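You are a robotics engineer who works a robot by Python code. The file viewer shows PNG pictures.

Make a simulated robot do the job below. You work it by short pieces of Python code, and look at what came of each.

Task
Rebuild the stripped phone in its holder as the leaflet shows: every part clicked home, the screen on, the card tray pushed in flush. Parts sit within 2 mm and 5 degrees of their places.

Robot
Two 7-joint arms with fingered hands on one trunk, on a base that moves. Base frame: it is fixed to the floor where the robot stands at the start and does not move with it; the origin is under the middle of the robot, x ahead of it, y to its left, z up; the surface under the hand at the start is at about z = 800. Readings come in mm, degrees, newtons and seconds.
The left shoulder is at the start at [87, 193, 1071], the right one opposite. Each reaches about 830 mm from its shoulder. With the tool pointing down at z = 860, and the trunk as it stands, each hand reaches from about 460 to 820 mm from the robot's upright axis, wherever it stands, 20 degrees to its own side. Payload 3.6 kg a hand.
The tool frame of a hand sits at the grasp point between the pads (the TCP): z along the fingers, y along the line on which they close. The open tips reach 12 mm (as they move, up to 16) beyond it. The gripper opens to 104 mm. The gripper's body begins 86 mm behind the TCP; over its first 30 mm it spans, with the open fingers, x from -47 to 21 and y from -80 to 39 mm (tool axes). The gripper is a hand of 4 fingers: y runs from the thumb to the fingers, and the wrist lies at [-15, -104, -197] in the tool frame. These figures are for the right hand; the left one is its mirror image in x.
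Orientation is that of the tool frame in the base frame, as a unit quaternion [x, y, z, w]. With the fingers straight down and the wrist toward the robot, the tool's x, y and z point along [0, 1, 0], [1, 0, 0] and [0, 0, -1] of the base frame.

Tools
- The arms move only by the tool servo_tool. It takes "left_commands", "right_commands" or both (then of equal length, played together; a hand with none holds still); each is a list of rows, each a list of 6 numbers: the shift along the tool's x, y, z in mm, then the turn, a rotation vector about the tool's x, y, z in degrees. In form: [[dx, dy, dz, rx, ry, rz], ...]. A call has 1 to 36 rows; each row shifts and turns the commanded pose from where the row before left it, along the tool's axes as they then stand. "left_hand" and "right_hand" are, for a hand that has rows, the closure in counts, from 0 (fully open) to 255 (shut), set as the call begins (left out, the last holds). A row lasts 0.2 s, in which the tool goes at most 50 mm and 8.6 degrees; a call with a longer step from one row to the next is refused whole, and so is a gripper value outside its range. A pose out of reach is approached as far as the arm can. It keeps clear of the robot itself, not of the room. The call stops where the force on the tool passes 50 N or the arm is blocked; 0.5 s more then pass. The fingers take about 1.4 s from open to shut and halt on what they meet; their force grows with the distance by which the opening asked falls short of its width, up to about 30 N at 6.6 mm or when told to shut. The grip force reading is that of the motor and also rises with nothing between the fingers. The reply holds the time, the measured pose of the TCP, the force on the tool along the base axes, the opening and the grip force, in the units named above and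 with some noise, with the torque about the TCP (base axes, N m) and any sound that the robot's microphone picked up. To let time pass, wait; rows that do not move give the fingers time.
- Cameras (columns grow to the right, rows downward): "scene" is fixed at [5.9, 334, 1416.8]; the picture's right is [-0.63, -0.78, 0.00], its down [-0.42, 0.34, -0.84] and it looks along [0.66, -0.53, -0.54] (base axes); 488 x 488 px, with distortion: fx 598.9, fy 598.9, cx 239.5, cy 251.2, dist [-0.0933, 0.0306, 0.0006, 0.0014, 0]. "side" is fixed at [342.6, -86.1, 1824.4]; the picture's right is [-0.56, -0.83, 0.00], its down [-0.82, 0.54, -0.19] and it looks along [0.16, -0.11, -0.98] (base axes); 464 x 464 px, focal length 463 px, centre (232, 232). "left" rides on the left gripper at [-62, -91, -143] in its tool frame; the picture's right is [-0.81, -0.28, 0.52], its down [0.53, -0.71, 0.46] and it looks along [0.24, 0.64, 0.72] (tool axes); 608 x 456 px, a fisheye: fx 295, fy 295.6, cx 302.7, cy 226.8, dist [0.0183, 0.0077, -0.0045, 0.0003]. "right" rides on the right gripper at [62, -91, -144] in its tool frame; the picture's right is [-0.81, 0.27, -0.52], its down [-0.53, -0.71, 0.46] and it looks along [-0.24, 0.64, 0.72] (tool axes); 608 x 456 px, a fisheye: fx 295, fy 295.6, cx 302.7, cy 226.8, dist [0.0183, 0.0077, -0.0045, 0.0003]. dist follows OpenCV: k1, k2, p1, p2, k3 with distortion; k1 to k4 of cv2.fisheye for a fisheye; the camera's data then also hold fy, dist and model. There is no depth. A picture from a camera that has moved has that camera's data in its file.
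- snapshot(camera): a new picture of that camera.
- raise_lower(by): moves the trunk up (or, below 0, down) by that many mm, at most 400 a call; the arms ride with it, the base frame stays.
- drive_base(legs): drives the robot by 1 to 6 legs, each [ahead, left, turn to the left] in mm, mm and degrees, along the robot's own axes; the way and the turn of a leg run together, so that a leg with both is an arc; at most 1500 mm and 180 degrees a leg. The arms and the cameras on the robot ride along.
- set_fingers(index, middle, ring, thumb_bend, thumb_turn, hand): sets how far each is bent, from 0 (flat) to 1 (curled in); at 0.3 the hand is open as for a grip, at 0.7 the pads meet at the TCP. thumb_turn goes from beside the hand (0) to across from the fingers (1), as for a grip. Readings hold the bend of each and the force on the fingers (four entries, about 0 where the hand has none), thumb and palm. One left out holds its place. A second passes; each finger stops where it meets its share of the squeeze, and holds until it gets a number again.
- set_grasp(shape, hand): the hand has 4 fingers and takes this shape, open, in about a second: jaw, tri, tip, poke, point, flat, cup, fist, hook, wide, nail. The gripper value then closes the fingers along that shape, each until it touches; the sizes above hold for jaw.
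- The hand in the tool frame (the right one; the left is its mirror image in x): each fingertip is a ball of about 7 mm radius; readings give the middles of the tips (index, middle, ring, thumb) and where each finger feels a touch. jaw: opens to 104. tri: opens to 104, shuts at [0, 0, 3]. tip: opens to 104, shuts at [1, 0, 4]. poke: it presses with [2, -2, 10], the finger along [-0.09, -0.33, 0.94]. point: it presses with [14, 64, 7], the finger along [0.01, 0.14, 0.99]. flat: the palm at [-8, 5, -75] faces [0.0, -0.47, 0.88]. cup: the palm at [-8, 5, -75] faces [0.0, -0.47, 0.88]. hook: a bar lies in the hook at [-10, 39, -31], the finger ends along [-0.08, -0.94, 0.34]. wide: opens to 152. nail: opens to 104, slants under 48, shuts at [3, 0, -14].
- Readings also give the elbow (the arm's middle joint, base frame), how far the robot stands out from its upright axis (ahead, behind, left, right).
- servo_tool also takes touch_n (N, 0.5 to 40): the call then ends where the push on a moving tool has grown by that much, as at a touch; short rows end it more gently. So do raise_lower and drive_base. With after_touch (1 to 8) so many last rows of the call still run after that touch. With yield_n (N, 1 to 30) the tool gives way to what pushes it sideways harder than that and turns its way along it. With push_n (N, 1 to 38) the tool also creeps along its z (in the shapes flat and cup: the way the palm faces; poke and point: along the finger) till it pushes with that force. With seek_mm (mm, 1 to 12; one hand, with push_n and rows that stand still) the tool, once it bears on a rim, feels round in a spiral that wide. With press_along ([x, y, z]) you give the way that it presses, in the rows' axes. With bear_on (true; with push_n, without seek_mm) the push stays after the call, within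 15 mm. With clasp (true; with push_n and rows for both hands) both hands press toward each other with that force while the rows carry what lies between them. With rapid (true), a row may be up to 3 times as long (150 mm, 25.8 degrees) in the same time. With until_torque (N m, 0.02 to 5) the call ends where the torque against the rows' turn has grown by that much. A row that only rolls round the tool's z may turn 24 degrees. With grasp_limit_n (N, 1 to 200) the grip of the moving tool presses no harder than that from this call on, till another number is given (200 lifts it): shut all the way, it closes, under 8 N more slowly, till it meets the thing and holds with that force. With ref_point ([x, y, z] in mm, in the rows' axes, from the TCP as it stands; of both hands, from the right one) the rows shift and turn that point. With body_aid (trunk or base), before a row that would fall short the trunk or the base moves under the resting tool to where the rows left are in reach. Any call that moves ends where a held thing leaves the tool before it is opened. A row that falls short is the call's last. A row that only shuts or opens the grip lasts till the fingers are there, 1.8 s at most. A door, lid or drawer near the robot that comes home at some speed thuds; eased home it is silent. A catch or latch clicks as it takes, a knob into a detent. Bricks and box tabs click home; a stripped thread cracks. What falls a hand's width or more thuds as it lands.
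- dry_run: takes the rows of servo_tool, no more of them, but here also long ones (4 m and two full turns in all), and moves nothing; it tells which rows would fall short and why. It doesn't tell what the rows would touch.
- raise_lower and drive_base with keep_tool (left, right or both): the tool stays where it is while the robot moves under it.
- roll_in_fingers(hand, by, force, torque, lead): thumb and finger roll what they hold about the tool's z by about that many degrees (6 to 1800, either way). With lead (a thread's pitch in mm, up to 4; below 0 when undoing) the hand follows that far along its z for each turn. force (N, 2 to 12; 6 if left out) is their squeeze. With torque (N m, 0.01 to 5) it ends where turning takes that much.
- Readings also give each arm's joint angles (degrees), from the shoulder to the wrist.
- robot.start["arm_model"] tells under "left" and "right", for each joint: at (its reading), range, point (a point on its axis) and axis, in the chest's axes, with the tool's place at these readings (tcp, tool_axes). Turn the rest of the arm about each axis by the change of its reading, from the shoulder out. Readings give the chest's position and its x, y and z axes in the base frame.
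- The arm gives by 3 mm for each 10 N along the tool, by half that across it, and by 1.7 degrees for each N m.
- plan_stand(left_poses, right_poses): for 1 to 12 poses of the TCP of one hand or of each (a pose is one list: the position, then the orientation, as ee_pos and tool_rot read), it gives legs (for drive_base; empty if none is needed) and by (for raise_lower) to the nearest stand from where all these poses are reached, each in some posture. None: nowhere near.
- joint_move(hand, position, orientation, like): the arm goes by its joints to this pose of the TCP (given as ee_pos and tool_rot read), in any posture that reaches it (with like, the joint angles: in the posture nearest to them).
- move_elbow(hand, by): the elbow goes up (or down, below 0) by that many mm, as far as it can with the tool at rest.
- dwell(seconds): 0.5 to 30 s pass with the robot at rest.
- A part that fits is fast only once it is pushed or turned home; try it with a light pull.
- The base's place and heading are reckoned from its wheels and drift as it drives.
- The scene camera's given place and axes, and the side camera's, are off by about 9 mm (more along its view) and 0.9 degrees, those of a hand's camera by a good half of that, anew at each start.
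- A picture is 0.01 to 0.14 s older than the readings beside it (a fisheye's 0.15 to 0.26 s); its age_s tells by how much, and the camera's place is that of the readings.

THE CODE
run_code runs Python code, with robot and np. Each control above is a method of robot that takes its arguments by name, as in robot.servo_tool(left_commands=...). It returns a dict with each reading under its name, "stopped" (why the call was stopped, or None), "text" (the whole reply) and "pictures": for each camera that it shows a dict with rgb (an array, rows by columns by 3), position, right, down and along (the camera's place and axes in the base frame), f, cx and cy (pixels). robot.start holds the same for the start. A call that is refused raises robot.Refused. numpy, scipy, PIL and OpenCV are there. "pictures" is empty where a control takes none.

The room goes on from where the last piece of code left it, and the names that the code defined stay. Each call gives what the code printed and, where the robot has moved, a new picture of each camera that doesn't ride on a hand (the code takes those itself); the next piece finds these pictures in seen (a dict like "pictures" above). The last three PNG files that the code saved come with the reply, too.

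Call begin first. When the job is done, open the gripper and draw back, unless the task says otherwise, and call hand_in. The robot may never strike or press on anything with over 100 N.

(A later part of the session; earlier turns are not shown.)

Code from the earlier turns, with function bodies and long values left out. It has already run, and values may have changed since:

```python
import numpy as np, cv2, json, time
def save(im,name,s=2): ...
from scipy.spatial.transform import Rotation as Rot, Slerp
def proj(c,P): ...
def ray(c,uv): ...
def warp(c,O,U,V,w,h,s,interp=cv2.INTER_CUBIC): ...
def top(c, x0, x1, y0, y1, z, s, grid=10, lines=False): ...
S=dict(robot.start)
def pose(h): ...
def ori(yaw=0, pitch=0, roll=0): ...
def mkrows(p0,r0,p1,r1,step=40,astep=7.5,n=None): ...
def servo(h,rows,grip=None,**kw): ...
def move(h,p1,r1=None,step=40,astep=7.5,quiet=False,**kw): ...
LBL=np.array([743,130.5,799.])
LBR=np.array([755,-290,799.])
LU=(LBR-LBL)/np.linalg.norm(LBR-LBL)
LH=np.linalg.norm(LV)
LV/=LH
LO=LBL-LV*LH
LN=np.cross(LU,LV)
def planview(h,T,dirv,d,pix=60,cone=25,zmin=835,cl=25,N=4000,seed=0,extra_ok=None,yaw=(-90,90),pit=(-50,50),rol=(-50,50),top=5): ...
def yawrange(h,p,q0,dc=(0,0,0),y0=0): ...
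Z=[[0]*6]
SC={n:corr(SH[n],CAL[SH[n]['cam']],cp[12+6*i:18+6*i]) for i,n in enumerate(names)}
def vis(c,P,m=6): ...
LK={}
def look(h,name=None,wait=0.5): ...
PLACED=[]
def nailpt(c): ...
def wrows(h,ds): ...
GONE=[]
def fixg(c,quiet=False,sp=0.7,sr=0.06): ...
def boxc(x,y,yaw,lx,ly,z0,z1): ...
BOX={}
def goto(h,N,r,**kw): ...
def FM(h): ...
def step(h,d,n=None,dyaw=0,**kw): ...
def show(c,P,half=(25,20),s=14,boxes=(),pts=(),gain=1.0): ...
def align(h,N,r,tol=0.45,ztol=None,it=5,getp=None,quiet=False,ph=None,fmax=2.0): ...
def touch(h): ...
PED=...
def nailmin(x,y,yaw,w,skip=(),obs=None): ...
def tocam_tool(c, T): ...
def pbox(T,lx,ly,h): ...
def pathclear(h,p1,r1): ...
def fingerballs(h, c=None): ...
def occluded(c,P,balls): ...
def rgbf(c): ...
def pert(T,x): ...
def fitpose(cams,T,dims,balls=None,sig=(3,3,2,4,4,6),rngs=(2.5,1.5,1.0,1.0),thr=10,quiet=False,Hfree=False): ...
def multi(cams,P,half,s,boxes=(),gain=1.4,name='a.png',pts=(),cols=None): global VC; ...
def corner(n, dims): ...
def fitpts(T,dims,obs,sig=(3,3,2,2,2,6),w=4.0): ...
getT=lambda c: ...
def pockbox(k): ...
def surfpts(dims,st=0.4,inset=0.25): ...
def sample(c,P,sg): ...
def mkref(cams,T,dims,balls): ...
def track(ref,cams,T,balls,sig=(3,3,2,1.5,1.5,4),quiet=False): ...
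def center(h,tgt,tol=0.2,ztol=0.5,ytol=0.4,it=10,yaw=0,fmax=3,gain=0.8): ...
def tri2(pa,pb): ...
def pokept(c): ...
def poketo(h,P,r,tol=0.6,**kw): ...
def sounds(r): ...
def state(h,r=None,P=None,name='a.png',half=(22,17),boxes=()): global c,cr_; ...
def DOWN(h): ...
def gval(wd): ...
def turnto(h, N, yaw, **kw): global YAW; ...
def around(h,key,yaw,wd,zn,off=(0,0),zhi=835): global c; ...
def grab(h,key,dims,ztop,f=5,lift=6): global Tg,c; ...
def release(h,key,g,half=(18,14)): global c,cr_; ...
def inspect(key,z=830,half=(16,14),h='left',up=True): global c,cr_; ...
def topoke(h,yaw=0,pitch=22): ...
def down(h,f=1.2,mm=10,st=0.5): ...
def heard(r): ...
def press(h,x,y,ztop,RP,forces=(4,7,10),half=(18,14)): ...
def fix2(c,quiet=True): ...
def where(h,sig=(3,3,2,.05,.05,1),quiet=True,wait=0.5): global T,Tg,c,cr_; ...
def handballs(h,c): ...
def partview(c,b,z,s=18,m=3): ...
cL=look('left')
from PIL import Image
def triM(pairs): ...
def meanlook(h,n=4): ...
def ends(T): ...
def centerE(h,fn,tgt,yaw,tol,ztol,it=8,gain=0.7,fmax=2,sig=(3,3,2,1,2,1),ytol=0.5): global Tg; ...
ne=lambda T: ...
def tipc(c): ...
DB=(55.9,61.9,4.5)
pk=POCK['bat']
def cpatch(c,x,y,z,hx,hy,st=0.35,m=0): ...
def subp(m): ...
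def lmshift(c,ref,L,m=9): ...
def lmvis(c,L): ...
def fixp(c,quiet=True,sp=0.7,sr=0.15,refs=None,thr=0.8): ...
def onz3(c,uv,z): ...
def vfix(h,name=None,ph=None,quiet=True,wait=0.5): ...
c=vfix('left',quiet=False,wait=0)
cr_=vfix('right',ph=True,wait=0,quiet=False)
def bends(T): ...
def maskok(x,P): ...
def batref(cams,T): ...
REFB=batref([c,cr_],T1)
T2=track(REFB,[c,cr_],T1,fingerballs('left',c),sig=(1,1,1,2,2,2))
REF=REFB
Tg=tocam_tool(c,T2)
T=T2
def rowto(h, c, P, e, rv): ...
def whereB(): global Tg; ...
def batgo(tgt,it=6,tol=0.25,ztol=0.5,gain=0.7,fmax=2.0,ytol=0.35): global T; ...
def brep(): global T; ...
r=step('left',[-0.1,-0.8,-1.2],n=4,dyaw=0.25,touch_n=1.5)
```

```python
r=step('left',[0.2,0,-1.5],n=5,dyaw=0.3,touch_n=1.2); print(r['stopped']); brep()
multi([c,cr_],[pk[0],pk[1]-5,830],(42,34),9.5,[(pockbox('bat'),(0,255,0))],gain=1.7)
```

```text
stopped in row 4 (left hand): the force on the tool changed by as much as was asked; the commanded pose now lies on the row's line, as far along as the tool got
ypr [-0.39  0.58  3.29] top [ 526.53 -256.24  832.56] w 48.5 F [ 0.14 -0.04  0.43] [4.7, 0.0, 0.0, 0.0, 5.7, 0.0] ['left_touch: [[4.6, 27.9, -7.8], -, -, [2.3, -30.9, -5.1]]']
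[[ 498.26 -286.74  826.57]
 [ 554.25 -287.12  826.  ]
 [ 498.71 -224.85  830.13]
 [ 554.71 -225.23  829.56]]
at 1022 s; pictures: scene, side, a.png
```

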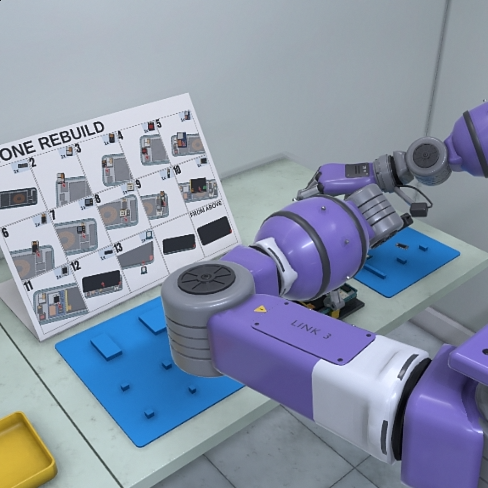

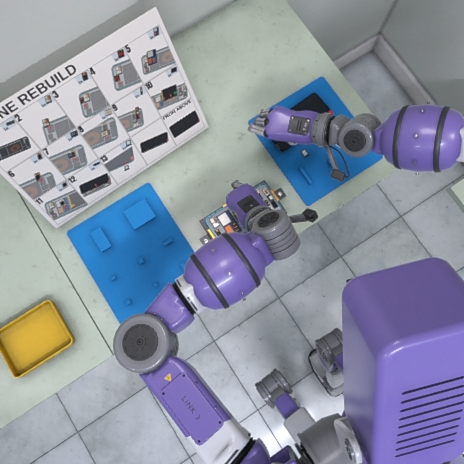

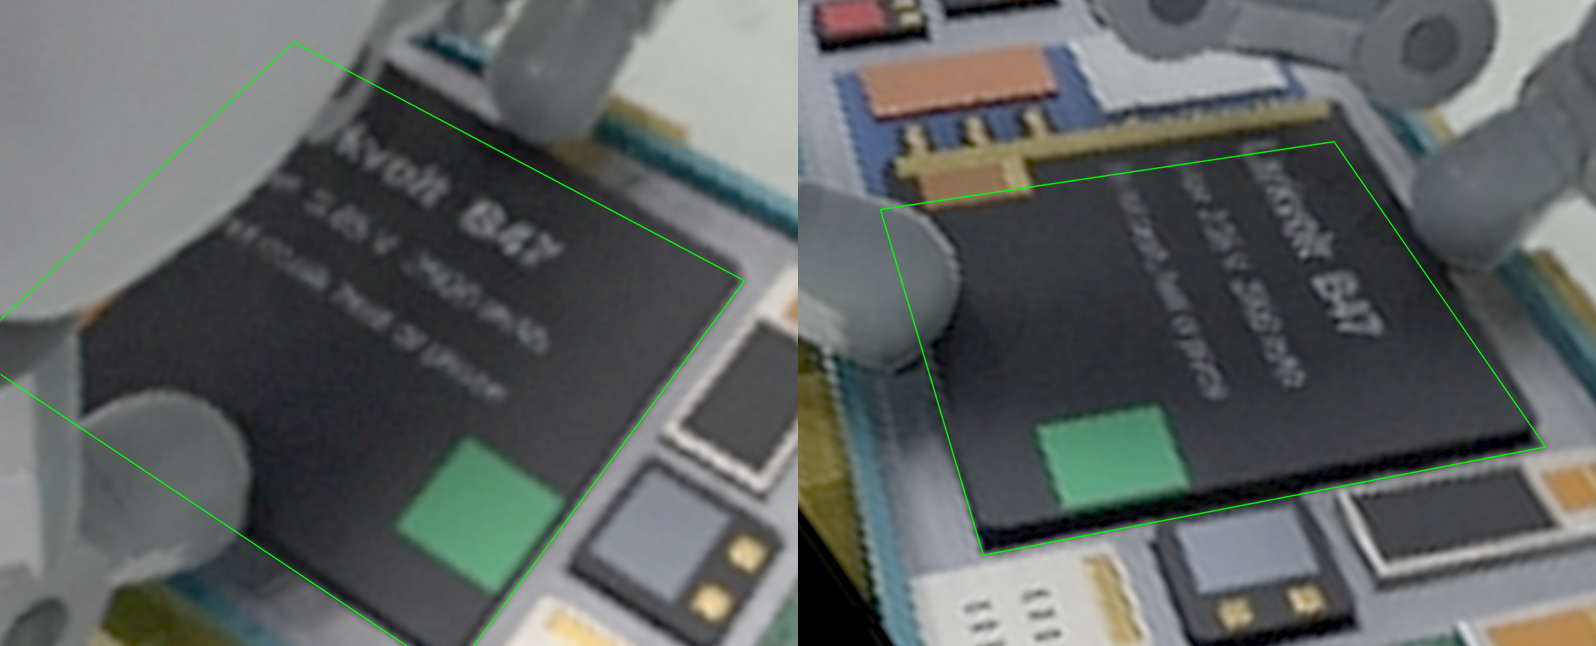

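```python
r=servo('left',Z*2+wrows('left',[[0,0,1.0]]*3)+Z*2,grip=124); print(S['left_width'],S['left_finger forces'],sounds(r),FM('left'))
c=vfix('left'); cr_=vfix('right',ph=True,wait=0)
T=track(REF,[c,cr_],(np.array([526.7,-255.9,830.8]),Rot.identity()),fingerballs('left',c),sig=(2,2,2,3,3,2)); print(bends(T))
multi([c,cr_],[pk[0],pk[1]-5,830],(42,34),9.5,[(pockbox('bat'),(0,255,0))],gain=1.7)
```

```text
53.7 [0.0, 0.0, 0.0, 0.0, 2.9, 0.0] [] [ 2.   -0.61  2.94]
track [ 526.73 -255.98  830.66] ypr [-0.31  0.46 -0.25] dx [ 0.03 -0.08 -0.14 -0.25  0.46 -0.31] ncc [0.97, 0.96]
[[ 498.53 -286.85  826.52]
 [ 554.53 -287.15  826.07]
 [ 498.86 -224.85  826.25]
 [ 554.86 -225.15  825.8 ]]
at 1024 s; pictures: scene, side, a.png
```

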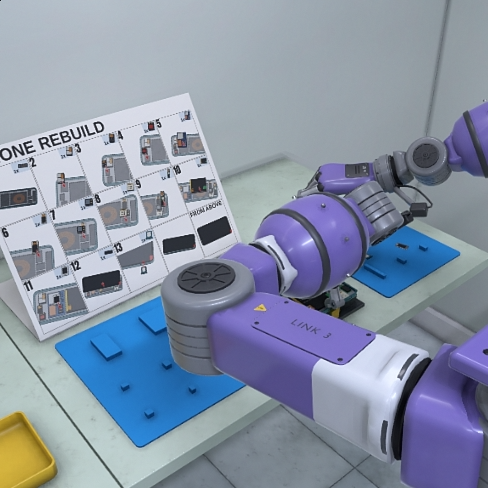

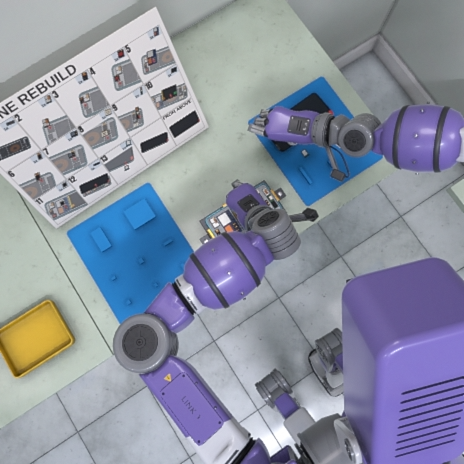

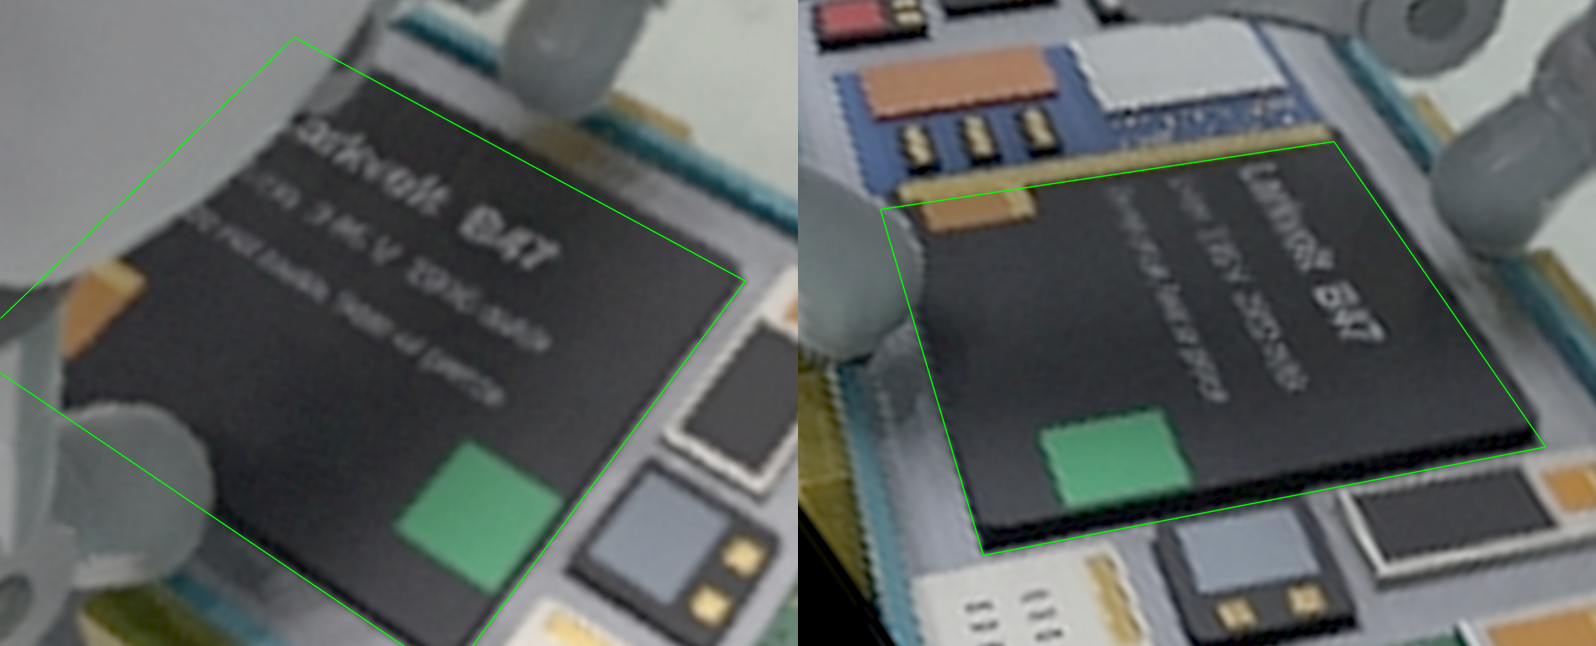

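```python
step('left',[0,0,15],n=3)
RP=topoke('left')
ok=press('left',526.7,-255.7,830.7,RP,forces=(3,5,8),half=(40,30)); print(ok)
```

```text
align left 1 at [ 526.93 -256.2   834.77] err [-0.23  0.5   0.93] ypr [-0.04 21.88 -0.11] F [ 0.13 -0.1   0.23]
tip [ 526.79 -255.24  829.89] F [ 0.35 -0.27  0.24] [0.6, 0.0, 0.1, 0.1, 0.0, 0.1] ['left_touch: [[-2.8, -1.9, 9.0], -, -, -]'] ["stopped in row 14 (left hand): the force on the tool changed by as much as was asked; the commanded pose now lies on the row's line, as far along as the tool got"]
tip [ 526.48 -255.19  829.7 ] F [-0.9  -0.23  2.48] [2.6, 0.1, 0.0, 0.0, 0.0, 0.0] ['left_touch: [[-4.3, 3.1, 10.2], -, -, -]'] ['heard: snap']
['heard: snap']
at 1037 s; pictures: scene, side, a.png
```

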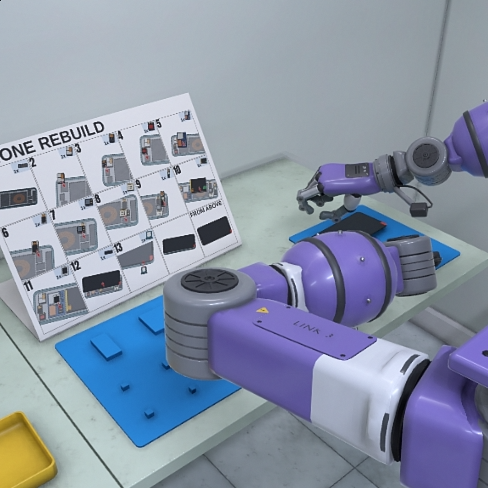

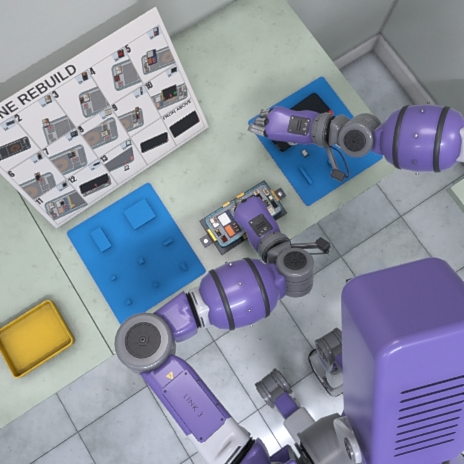

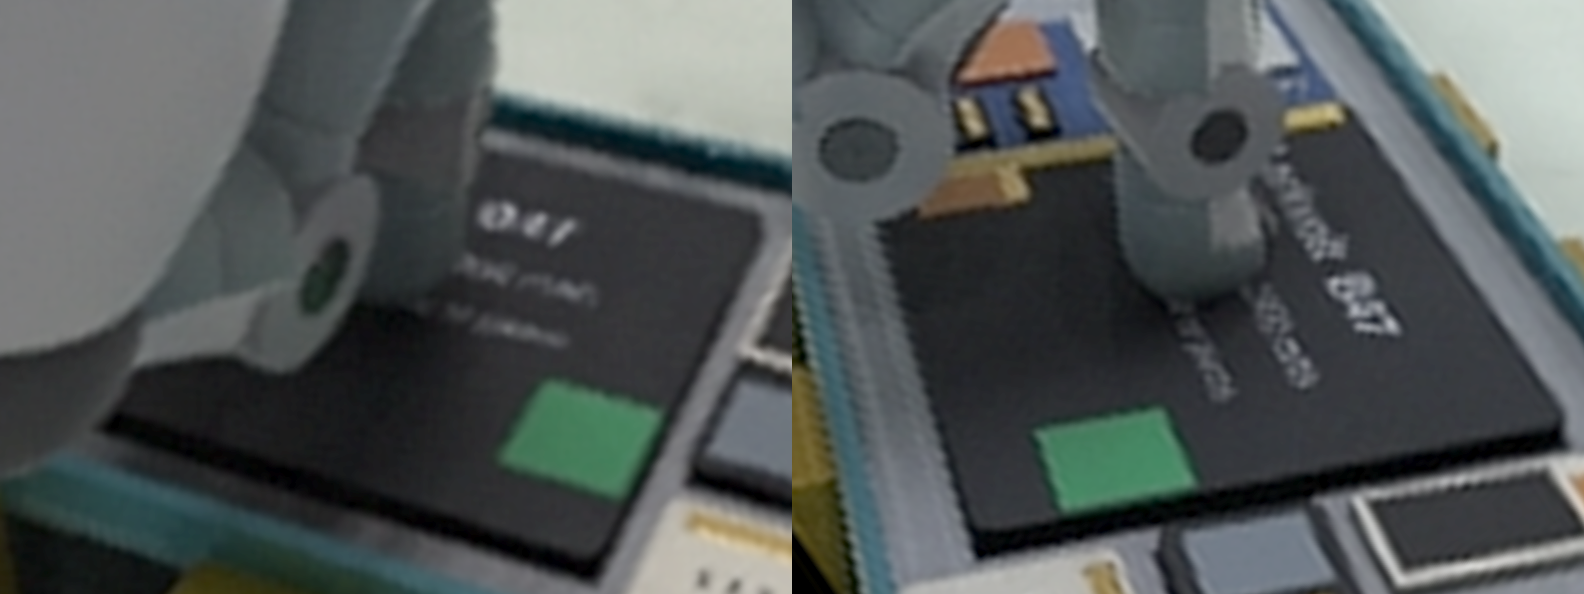

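```python
PLACED.append('bat'); BOX.pop('bat',None)
step('left',[0,0,15],n=2)
move('left',[580,-160,860],ori(0),quiet=True)
c=vfix('left',ph=True,quiet=False); cr_=vfix('right',ph=True,wait=0,quiet=False); LK['after_bat_L']=c; LK['after_bat_R']=cr_
T=track(batref([c,cr_],(np.array([526.7,-255.9,830.3]),Rot.identity())),[c,cr_],(np.array([526.7,-255.9,830.3]),Rot.identity()),None,sig=(2,2,2,3,3,2))
save(np.vstack([top(x,485,568,-328,-158,829,9) for x in (c,cr_)]),'b.png',1)
move('left',[640,60,900],ori(10,25),quiet=True)
cl=vfix('left',ph=False,quiet=False); LK['leaf11']=cl
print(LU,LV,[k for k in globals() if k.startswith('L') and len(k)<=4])
Image.fromarray(cl['rgb']).resize((1216,912),Image.BICUBIC).save('a.png')
```

```text
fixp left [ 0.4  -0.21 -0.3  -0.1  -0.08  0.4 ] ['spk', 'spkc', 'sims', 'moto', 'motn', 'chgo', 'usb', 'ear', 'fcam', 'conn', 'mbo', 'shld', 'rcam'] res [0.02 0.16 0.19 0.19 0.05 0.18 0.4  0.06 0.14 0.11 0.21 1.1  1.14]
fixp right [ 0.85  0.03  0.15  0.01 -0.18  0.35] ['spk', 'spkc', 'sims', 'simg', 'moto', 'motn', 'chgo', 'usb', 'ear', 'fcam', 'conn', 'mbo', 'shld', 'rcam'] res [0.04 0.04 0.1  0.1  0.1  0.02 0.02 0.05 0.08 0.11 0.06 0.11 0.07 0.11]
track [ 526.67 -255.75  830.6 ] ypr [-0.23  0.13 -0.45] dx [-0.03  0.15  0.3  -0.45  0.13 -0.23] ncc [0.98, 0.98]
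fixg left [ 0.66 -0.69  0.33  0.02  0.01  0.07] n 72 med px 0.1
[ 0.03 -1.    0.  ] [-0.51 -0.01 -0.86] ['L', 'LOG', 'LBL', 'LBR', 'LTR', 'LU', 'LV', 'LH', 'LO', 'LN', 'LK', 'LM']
at 1042 s; pictures: scene, side, b.png, a.png
```

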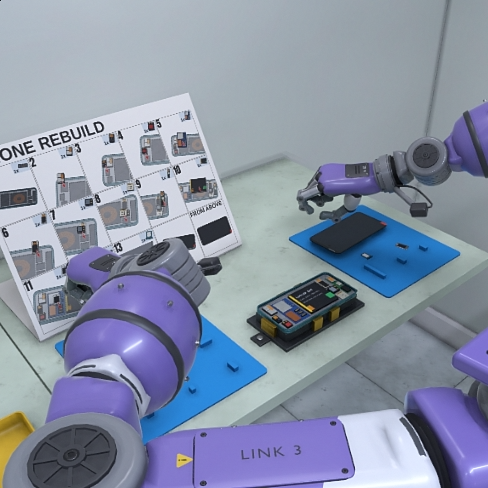

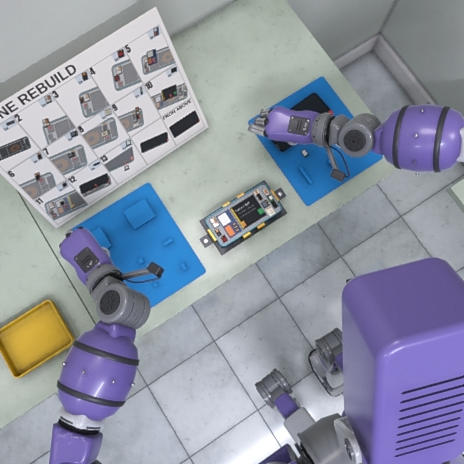

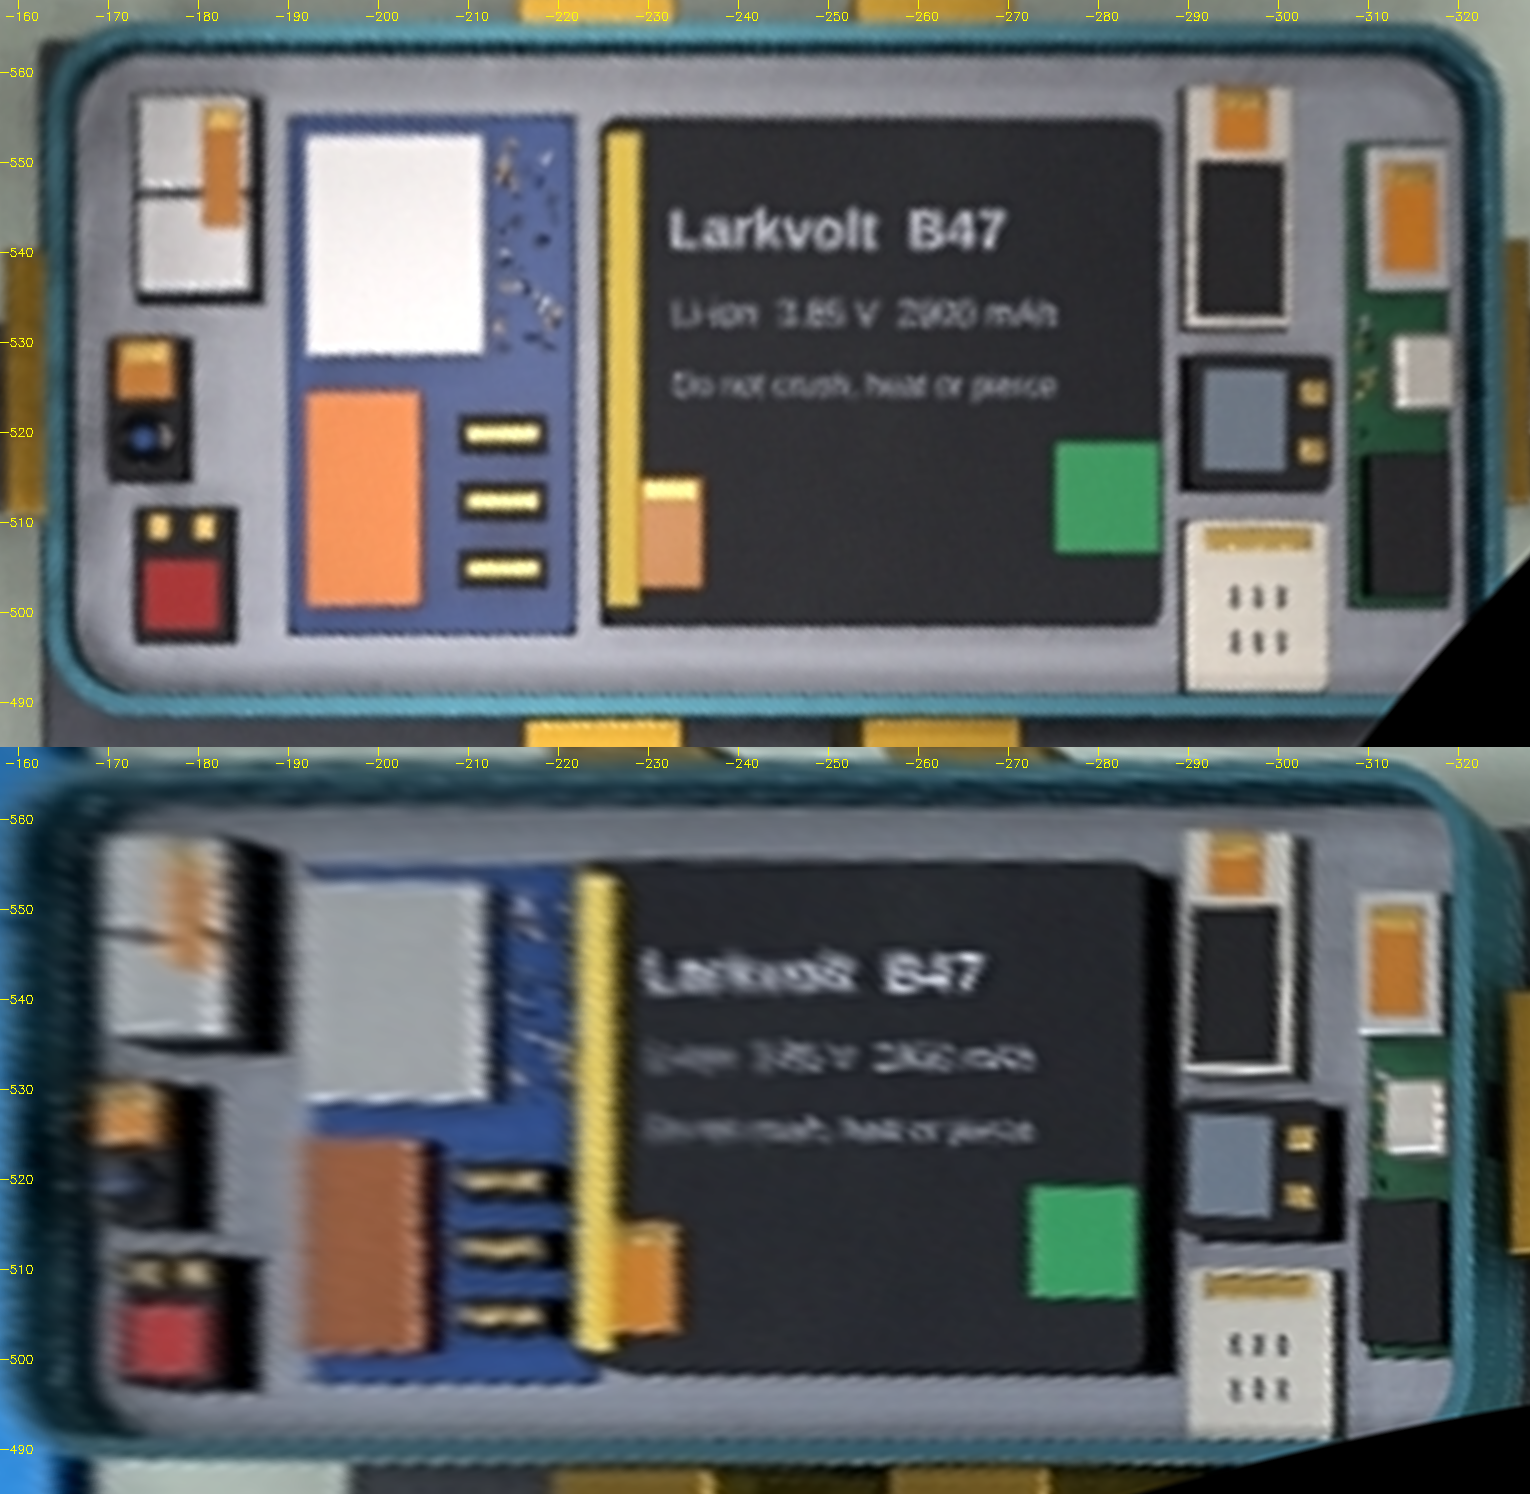

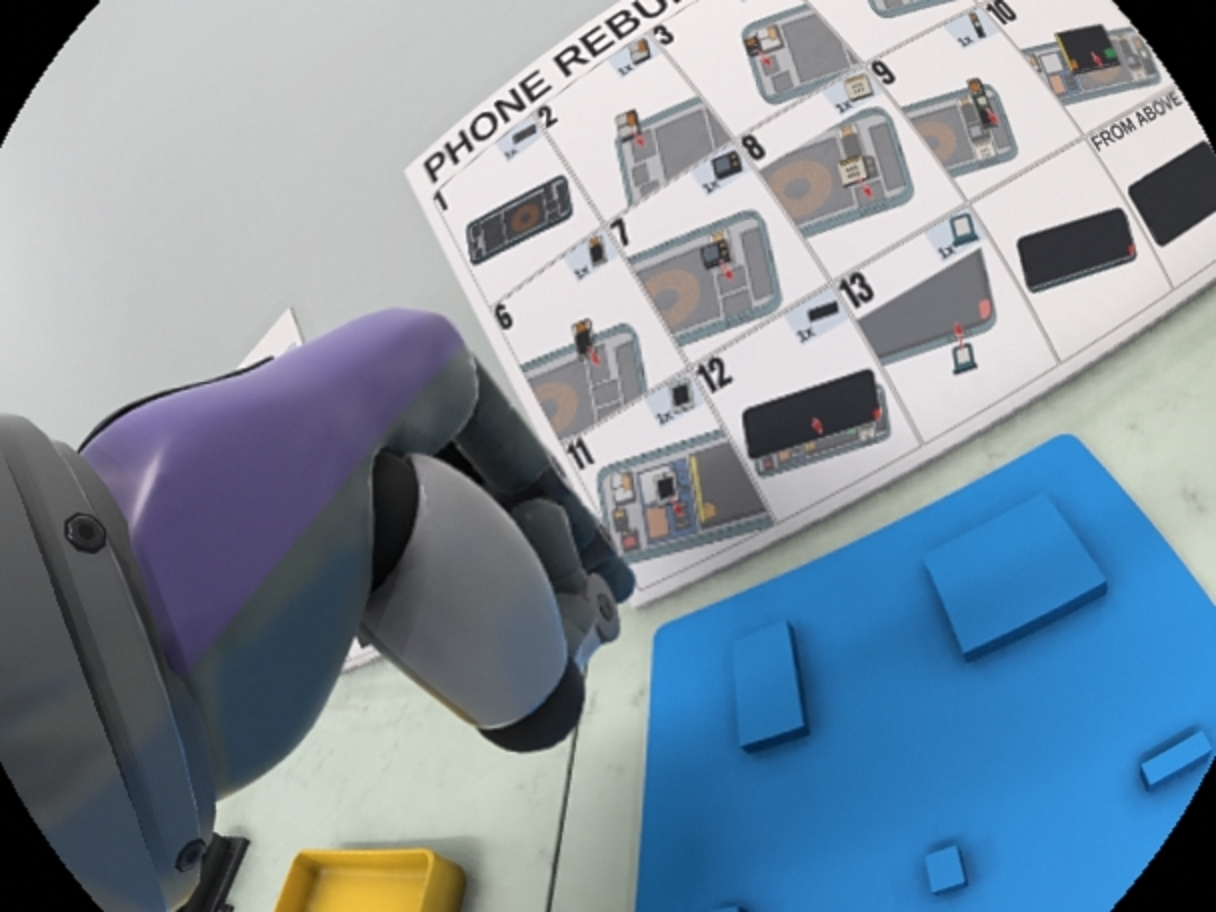

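```python
print(LBL,LBR,LO,LH)
def leafxy(c,uv):
    d=ray(c,np.array(uv,float))[0]; t=((LO-c['position'])@LN)/(d@LN); P=c['position']+d*t; return np.array([(P-LO)@LU,(P-LO)@LV]),P
u11,P11=leafxy(cl,(668/2,497/2)); print(u11,P11)
res=planview('left',P11,-LN*np.sign(LN[2]),150,pix=70,cone=22,zmin=835,cl=18,N=6000,top=3,yaw=(-40,80),pit=(-20,50))
```

```text
[743.  130.5 799. ] [ 755. -290.  799.] [ 897.02  134.9  1061.  ] 303.94840679375
[ 50.06 259.7 ] [766.85  81.1  837.14]
[780.82 175.25 891.76] [ 7. 47. 10.] [502. 293.] 4 [108.  50. -86.  73. -13. -38.  95.]
[784.33 184.29 888.27] [-1. 37. 20.] [511. 246.] 7 [114.  49. -91.  69.   6. -35.  72.]
[800.71 180.5  887.49] [ 1. 38. 10.] [516. 285.] 13 [113.  47. -89.  61.  10. -23.  73.]
at 1042 s; pictures: none, as the robot has not moved
```

```python
cands=[('cL',fixg(cL)),('l11',cl)]+[(k,v) for k,v in SC.items()]+[(k,v) for k,v in LK.items() if isinstance(v,dict) and 'rgb' in v]
good=[]
for k,x in cands:
    C4=[P11+LU*a+LV*b_ for a in(-25,25) for b_ in(-18,30)]
    d=x['position']-P11
    if d@x['along']<0 and vis(x,C4,3):
        uv=proj(x,np.array([P11,P11+LU,P11+LV])); good.append((abs(np.cross(uv[1]-uv[0],uv[2]-uv[0]))**.5,k,x))
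good.sort(key=lambda t:-t[0]); print([(round(a,2),k) for a,k,x in good[:10]])
ims=[warp(x,P11-LU*42-LV*50,LU,LV,90,90,12).astype(np.float32) for a,k,x in good[:6]]
ref=ims[0].mean(2); out=[ims[0]]
for im in ims[1:]:
    W=np.eye(2,3,dtype=np.float32)
    try:
        cc_,W=cv2.findTransformECC(ref[400:900,250:850],im.mean(2)[400:900,250:850],W,cv2.MOTION_TRANSLATION,(3,100,1e-5),None,9)
        out.append(cv2.warpAffine(im,W,im.shape[1::-1],flags=cv2.INTER_LINEAR|cv2.WARP_INVERSE_MAP)); print(round(cc_,2),W[:,2])
    except Exception as e: print('x')
m=np.mean(out,0); m=m+1.0*(m-cv2.GaussianBlur(m,(0,0),7))
save(np.clip(m,0,255).astype(np.uint8),'a.png',1)
```

```text
fixg left [-0.16  0.1  -0.34  0.05  0.02  0.04] n 30 med px 0.2
[(np.float64(1.54), 'g2'), (np.float64(1.27), 'g3'), (np.float64(1.18), 'spk_top'), (np.float64(1.18), 'cL'), (np.float64(1.12), 'spk_g1'), (np.float64(1.1), 'spk_g2'), (np.float64(1.09), 'ear_top'), (np.float64(0.99), 'Ls2'), (np.float64(0.95), 'mot_top'), (np.float64(0.86), 'Ls1')]
0.97 [19.94 32.52]
0.94 [44.08 33.12]
0.93 [44.44 32.64]
0.96 [-17.91 -35.01]
0.95 [-16.15 -30.09]
at 1042 s; pictures: a.png
```

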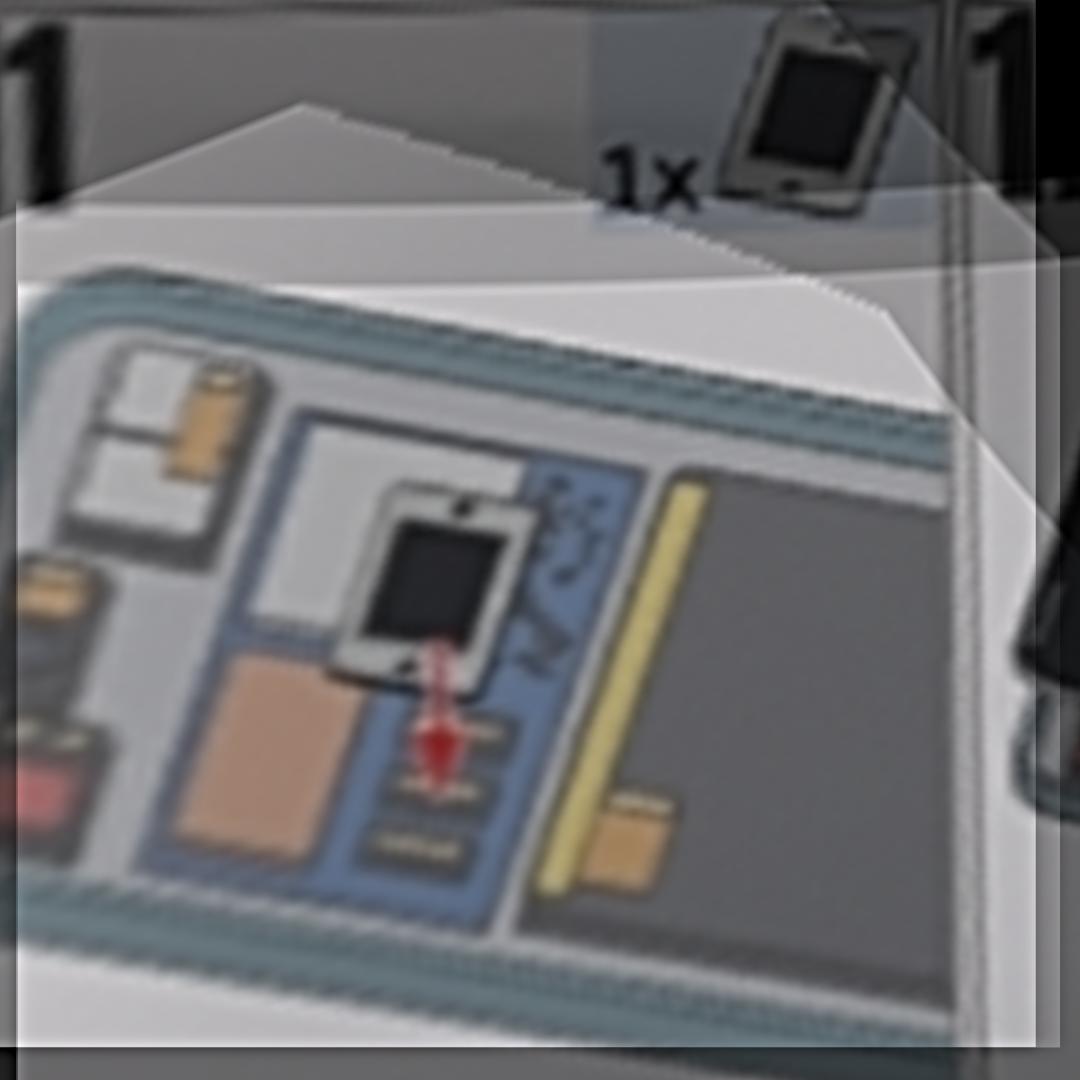

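```python
move('left',[600,-60,900],ori(-10,10),quiet=True)
move('right',[610,-570,862],ori(0),quiet=True)
c1=vfix('right',quiet=False,ph=False); print(c1['position'])
move('right',[650,-560,880],ori(50,24,-18),quiet=True)
c2=vfix('right',quiet=False,ph=False); print(c2['position'])
save(np.hstack([top(c1,500,600,-570,-430,811.3,5.5),top(c2,500,600,-570,-430,811.3,5.5)]),'b.png',1)
b=BOX['cov']
save(np.hstack([partview(x,b,804.0,s=26) for x in(c1,c2)]),'a.png',1)
q0=np.array(S['right_joint angles'])
for p in [(555,-528,797),(512,-214,825),(575,-448,797)]:
    print(p,yawrange('right',p,q0,y0=70))
print(robot.start['arm_model']['right'] if 0 else [j['range'] for j in robot.start['arm_model']['right']['joints']] if 'joints' in robot.start['arm_model']['right'] else robot.start['arm_model']['right'].keys())
```

```text
fixg right [ 0.34  0.28  0.2   0.03 -0.04 -0.04] n 11 med px 0.2
[ 513.32 -507.97 1009.42]
fixg failed 6
[ 481.42 -598.66  951.33]
(555, -528, 797) ([-125, 130], array([-41., 120.,  51.,  75., -35.,  54., 100.]))
(512, -214, 825) None
(575, -448, 797) ([30, 115], array([-40., 128.,  50.,  80., -35.,  46., 109.]))
dict_keys(['at', 'range', 'point', 'axis', 'slides', 'tcp', 'tool_axes'])
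at 1049 s; pictures: scene, side, b.png, a.png
```

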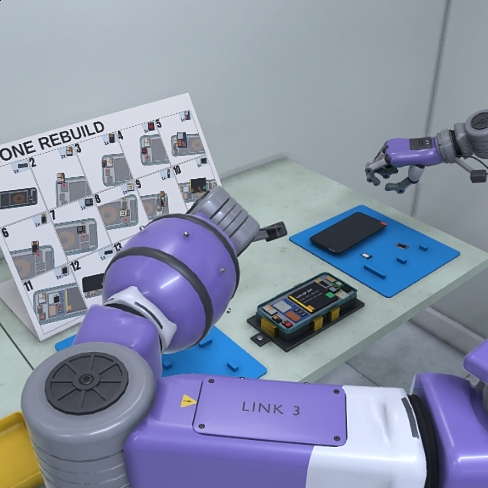

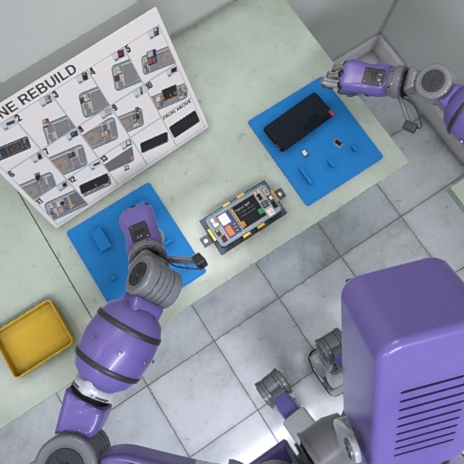

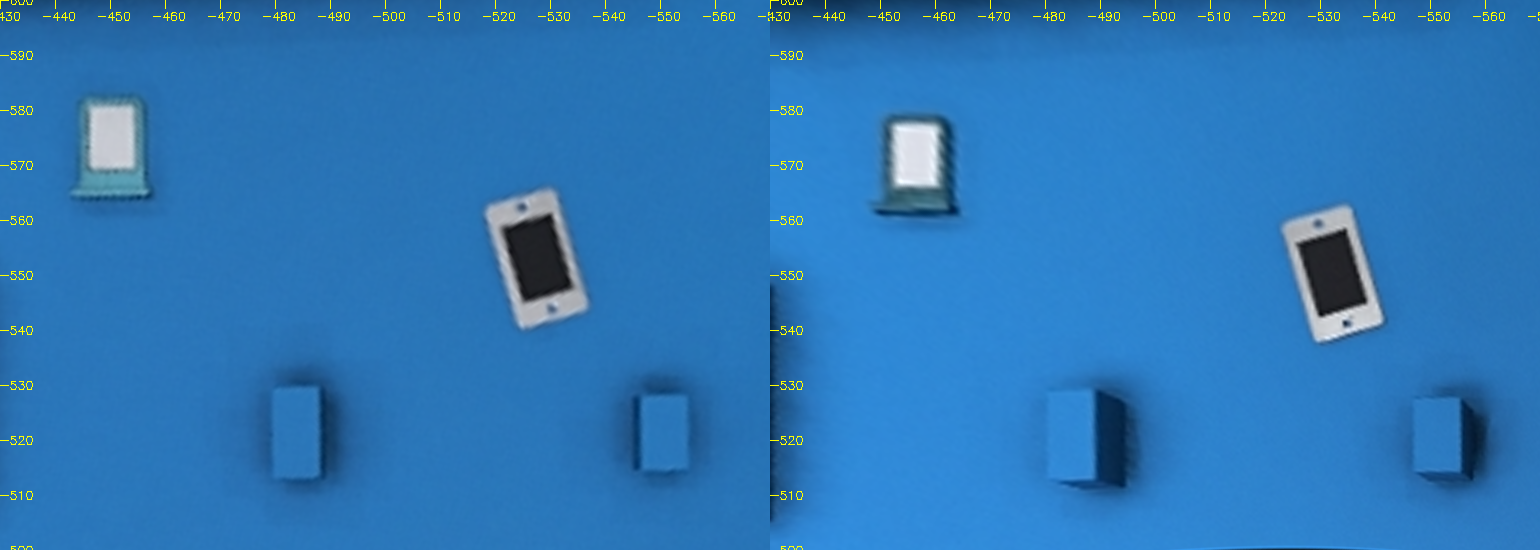

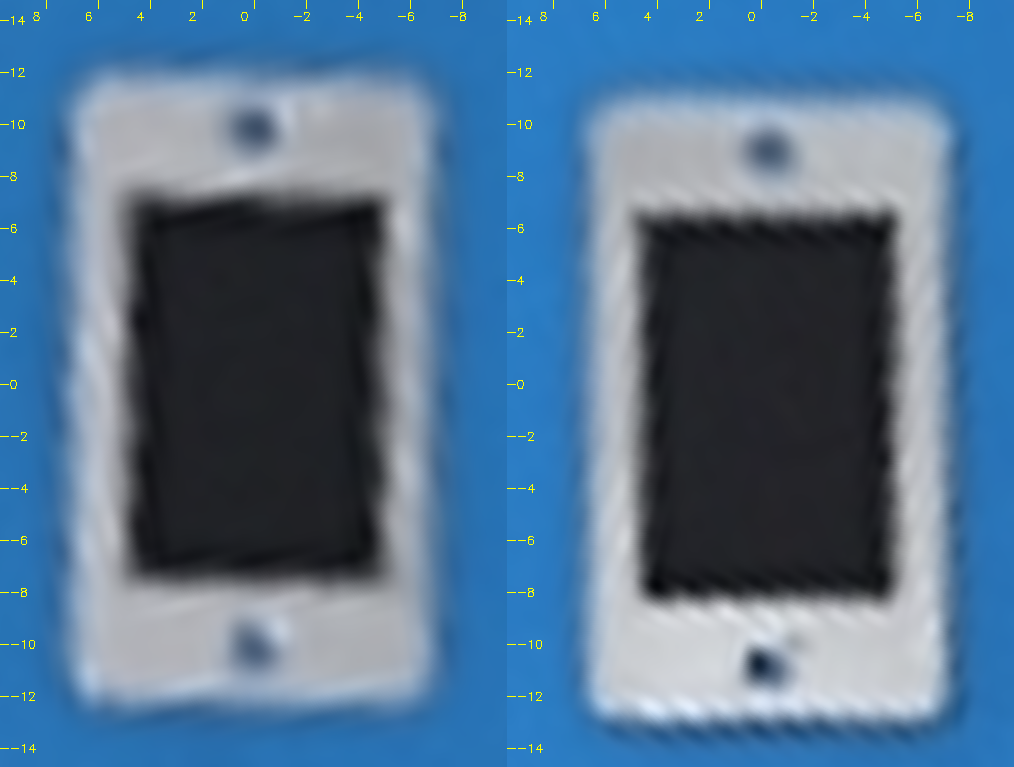

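```python
print(robot.start['arm_model']['right']['range'],robot.start['arm_model']['left']['range'],S['right_joint angles'],S['left_joint angles'],S['right_elbow'] if 'right_elbow' in S else [k for k in S if 'elbow' in k])
p0,r0=pose('right')
def dryseq(h,wps):
    p0,r0=pose(h); rows=[]
    for p,r in wps:
        rows+=mkrows(p0,r0,np.array(p,float),r,400,60); p0,r0=np.array(p,float),r
    return robot.dry_run(**{h+'_commands':rows})['text']
print(dryseq('right',[([555,-528,830],ori(106)),([555,-528,797],ori(106)),([555,-528,850],ori(106)),([512,-214,850],ori(90)),([512,-214,825],ori(90))]))
```

```text
[[-66.0, 170.0], [-23.0, 147.0], [-147.0, 147.0], [2.0, 144.0], [-164.0, 164.0], [-115.0, 115.0], [-172.0, 172.0]] [[-66.0, 170.0], [-23.0, 147.0], [-147.0, 147.0], [2.0, 144.0], [-164.0, 164.0], [-115.0, 115.0], [-172.0, 172.0]] [-44.4, 110.5, 63.8, 79.4, -24.6, 26.9, 94.0] [124.6, 51.2, -88.9, 113.3, 50.5, -64.1, 61.3] [220.2, -674.7, 1081.1]
every row is in reach
right fingertips at the last pose, as now bent (base frame): [[508.0, -200.0, 839.0], [519.0, -217.0, 873.0], [536.0, -220.0, 882.0], [508.0, -227.0, 841.0]]
at 1049 s; pictures: scene, side
```

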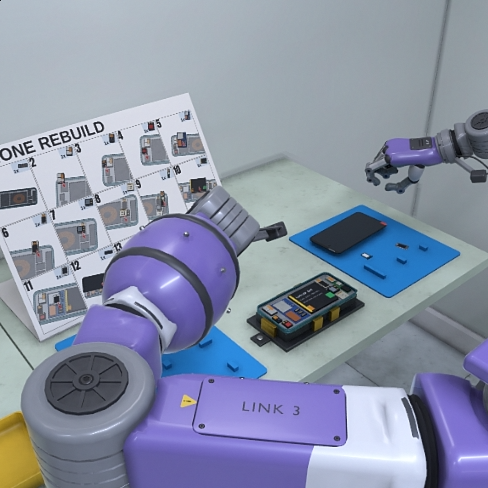

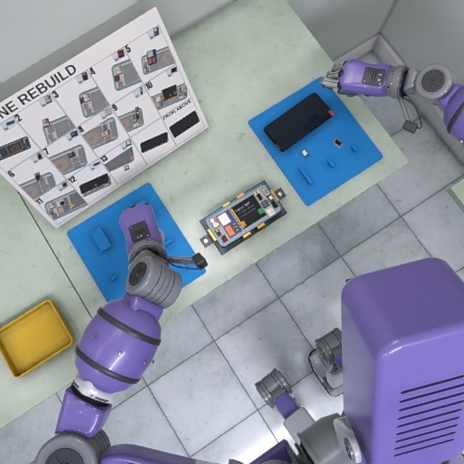

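```python
PED+= [(513,530,-488.5,-479.2),(514.5,528.6,-555.2,-546.2),(508,551,-420.5,-413)]
BOX['cov']=np.array([554.6,-528.2,16.4,24,14,803.3,804.2]); b=BOX['cov']; LK['cov_top']=c1
BOX['tray']=np.array([575.8,-448,0,19.5,15,803.3,806])
GONE+= [np.array([554.6,-528.2,20])]
print(nailmin(b[0],b[1],106.4,19,['cov']))
servo('right',Z*3,grip=gval(18.5),grasp_limit_n=5)
rV=ori(106.4)
turnto('right',[b[0],b[1],835],106.4)
goto('right',[b[0],b[1],813],rV,quiet=True)
c=align('right',[b[0],b[1],807.5],rV,tol=0.6,ztol=0.8,it=3,ph=False)
print(S['right_fingertips'],S['right_joint angles'])
t=np.array(S['right_fingertips']); pts=[c['tp']+c['tr'].apply(t[i]) for i in(0,3)]
save(show(c,[b[0],b[1],805],(28,22),16,[(boxc(*b),(255,0,0))],pts=pts,gain=1.3),'a.png',1)
```

```text
{}
right t 1052.2 p [ 557.8 -525.3  829.8] ypr [106.3   0.1  -0.1] F [0.3, -0.4, -0.3] w 17.4 g 0.0 stop None ["right joints allow a turn about the tool's z of: [80.0, -30.0]"]
fixg failed 0
fixg failed 0
fixg failed 0
fixg failed 0
align right 3 at [ 554.25 -527.96  807.51] err [ 0.35 -0.24 -0.01] ypr [106.61  -0.24   0.03] F [-0.09 -0.14 -0.2 ]
[[3.3, 16.3, -13.1], [-8.3, -3.6, -47.4], [-25.1, -6.9, -56.2], [2.6, -17.6, -15.6]] [-51.9, 134.5, 60.3, 49.4, -34.5, 85.2, 66.3]
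at 1057 s; pictures: scene, side, a.png
```

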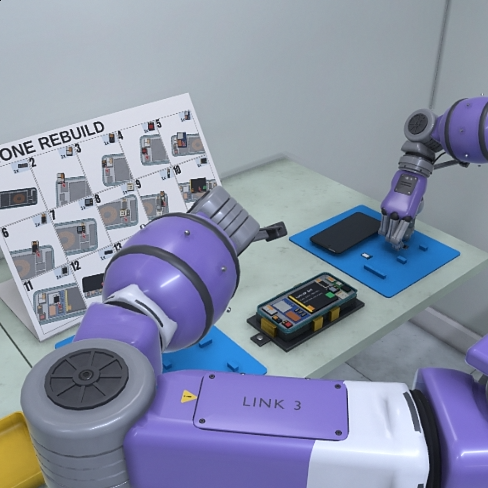

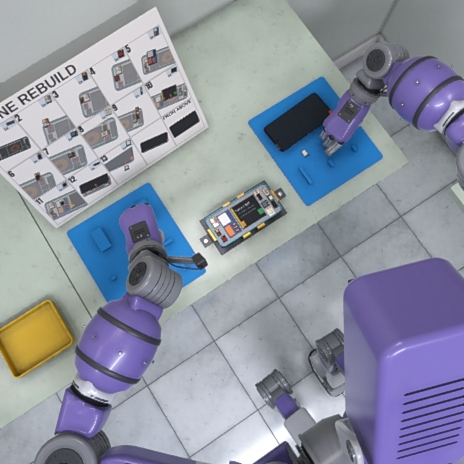

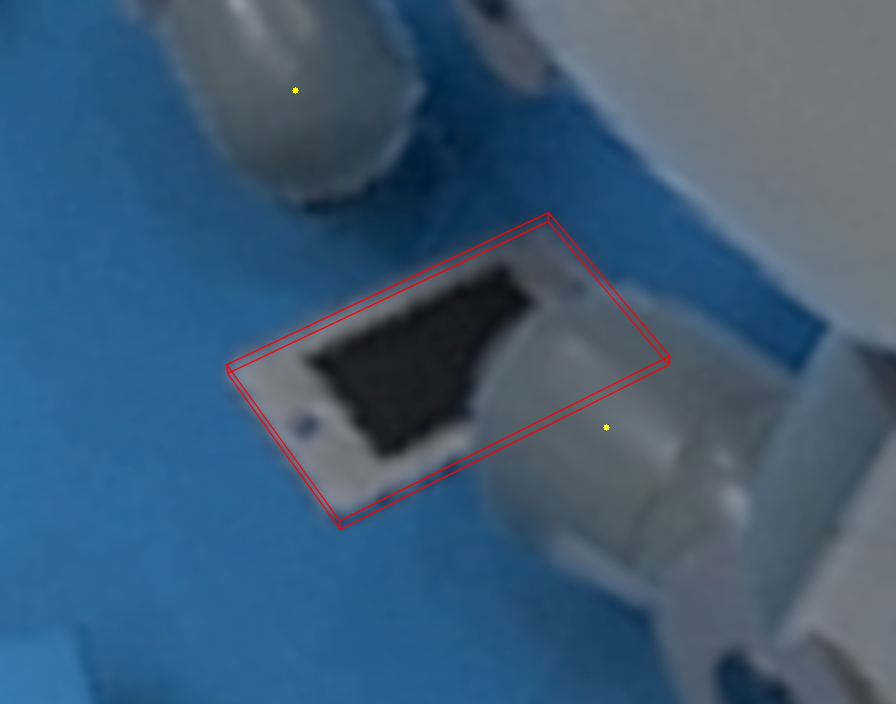

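```python
r=down('right',1.0,mm=6,st=0.5); print(r['stopped'])
r=servo('right',Z*5,push_n=3); 
c=look('right',wait=0); print(nailpt(c),FM('right'),S['right_finger forces'],touch('right'),S['right_fingertips'],S['right_width'])
t=np.array(S['right_fingertips']); pts=[c['tp']+c['tr'].apply(t[i]) for i in(0,3)]
save(show(c,[b[0],b[1],805],(28,22),16,[(boxc(*b),(255,0,0))],pts=pts,gain=1.3),'a.png',1)
```

```text
stopped in row 12 (right hand): the force on the tool changed by as much as was asked; the commanded pose now lies on the row's line, as far along as the tool got
[ 554.05 -527.59  802.28] [-0.15 -0.74  2.63] [2.5, 0.1, 0.0, 0.0, 0.1, 0.1] ['right_touch: [[6.1, 13.1, -6.5], -, -, -]'] [[2.8, 16.0, -14.5], [-8.3, -3.6, -47.4], [-25.1, -6.9, -56.2], [2.6, -17.6, -15.6]] 18.6
at 1062 s; pictures: scene, side, a.png
```

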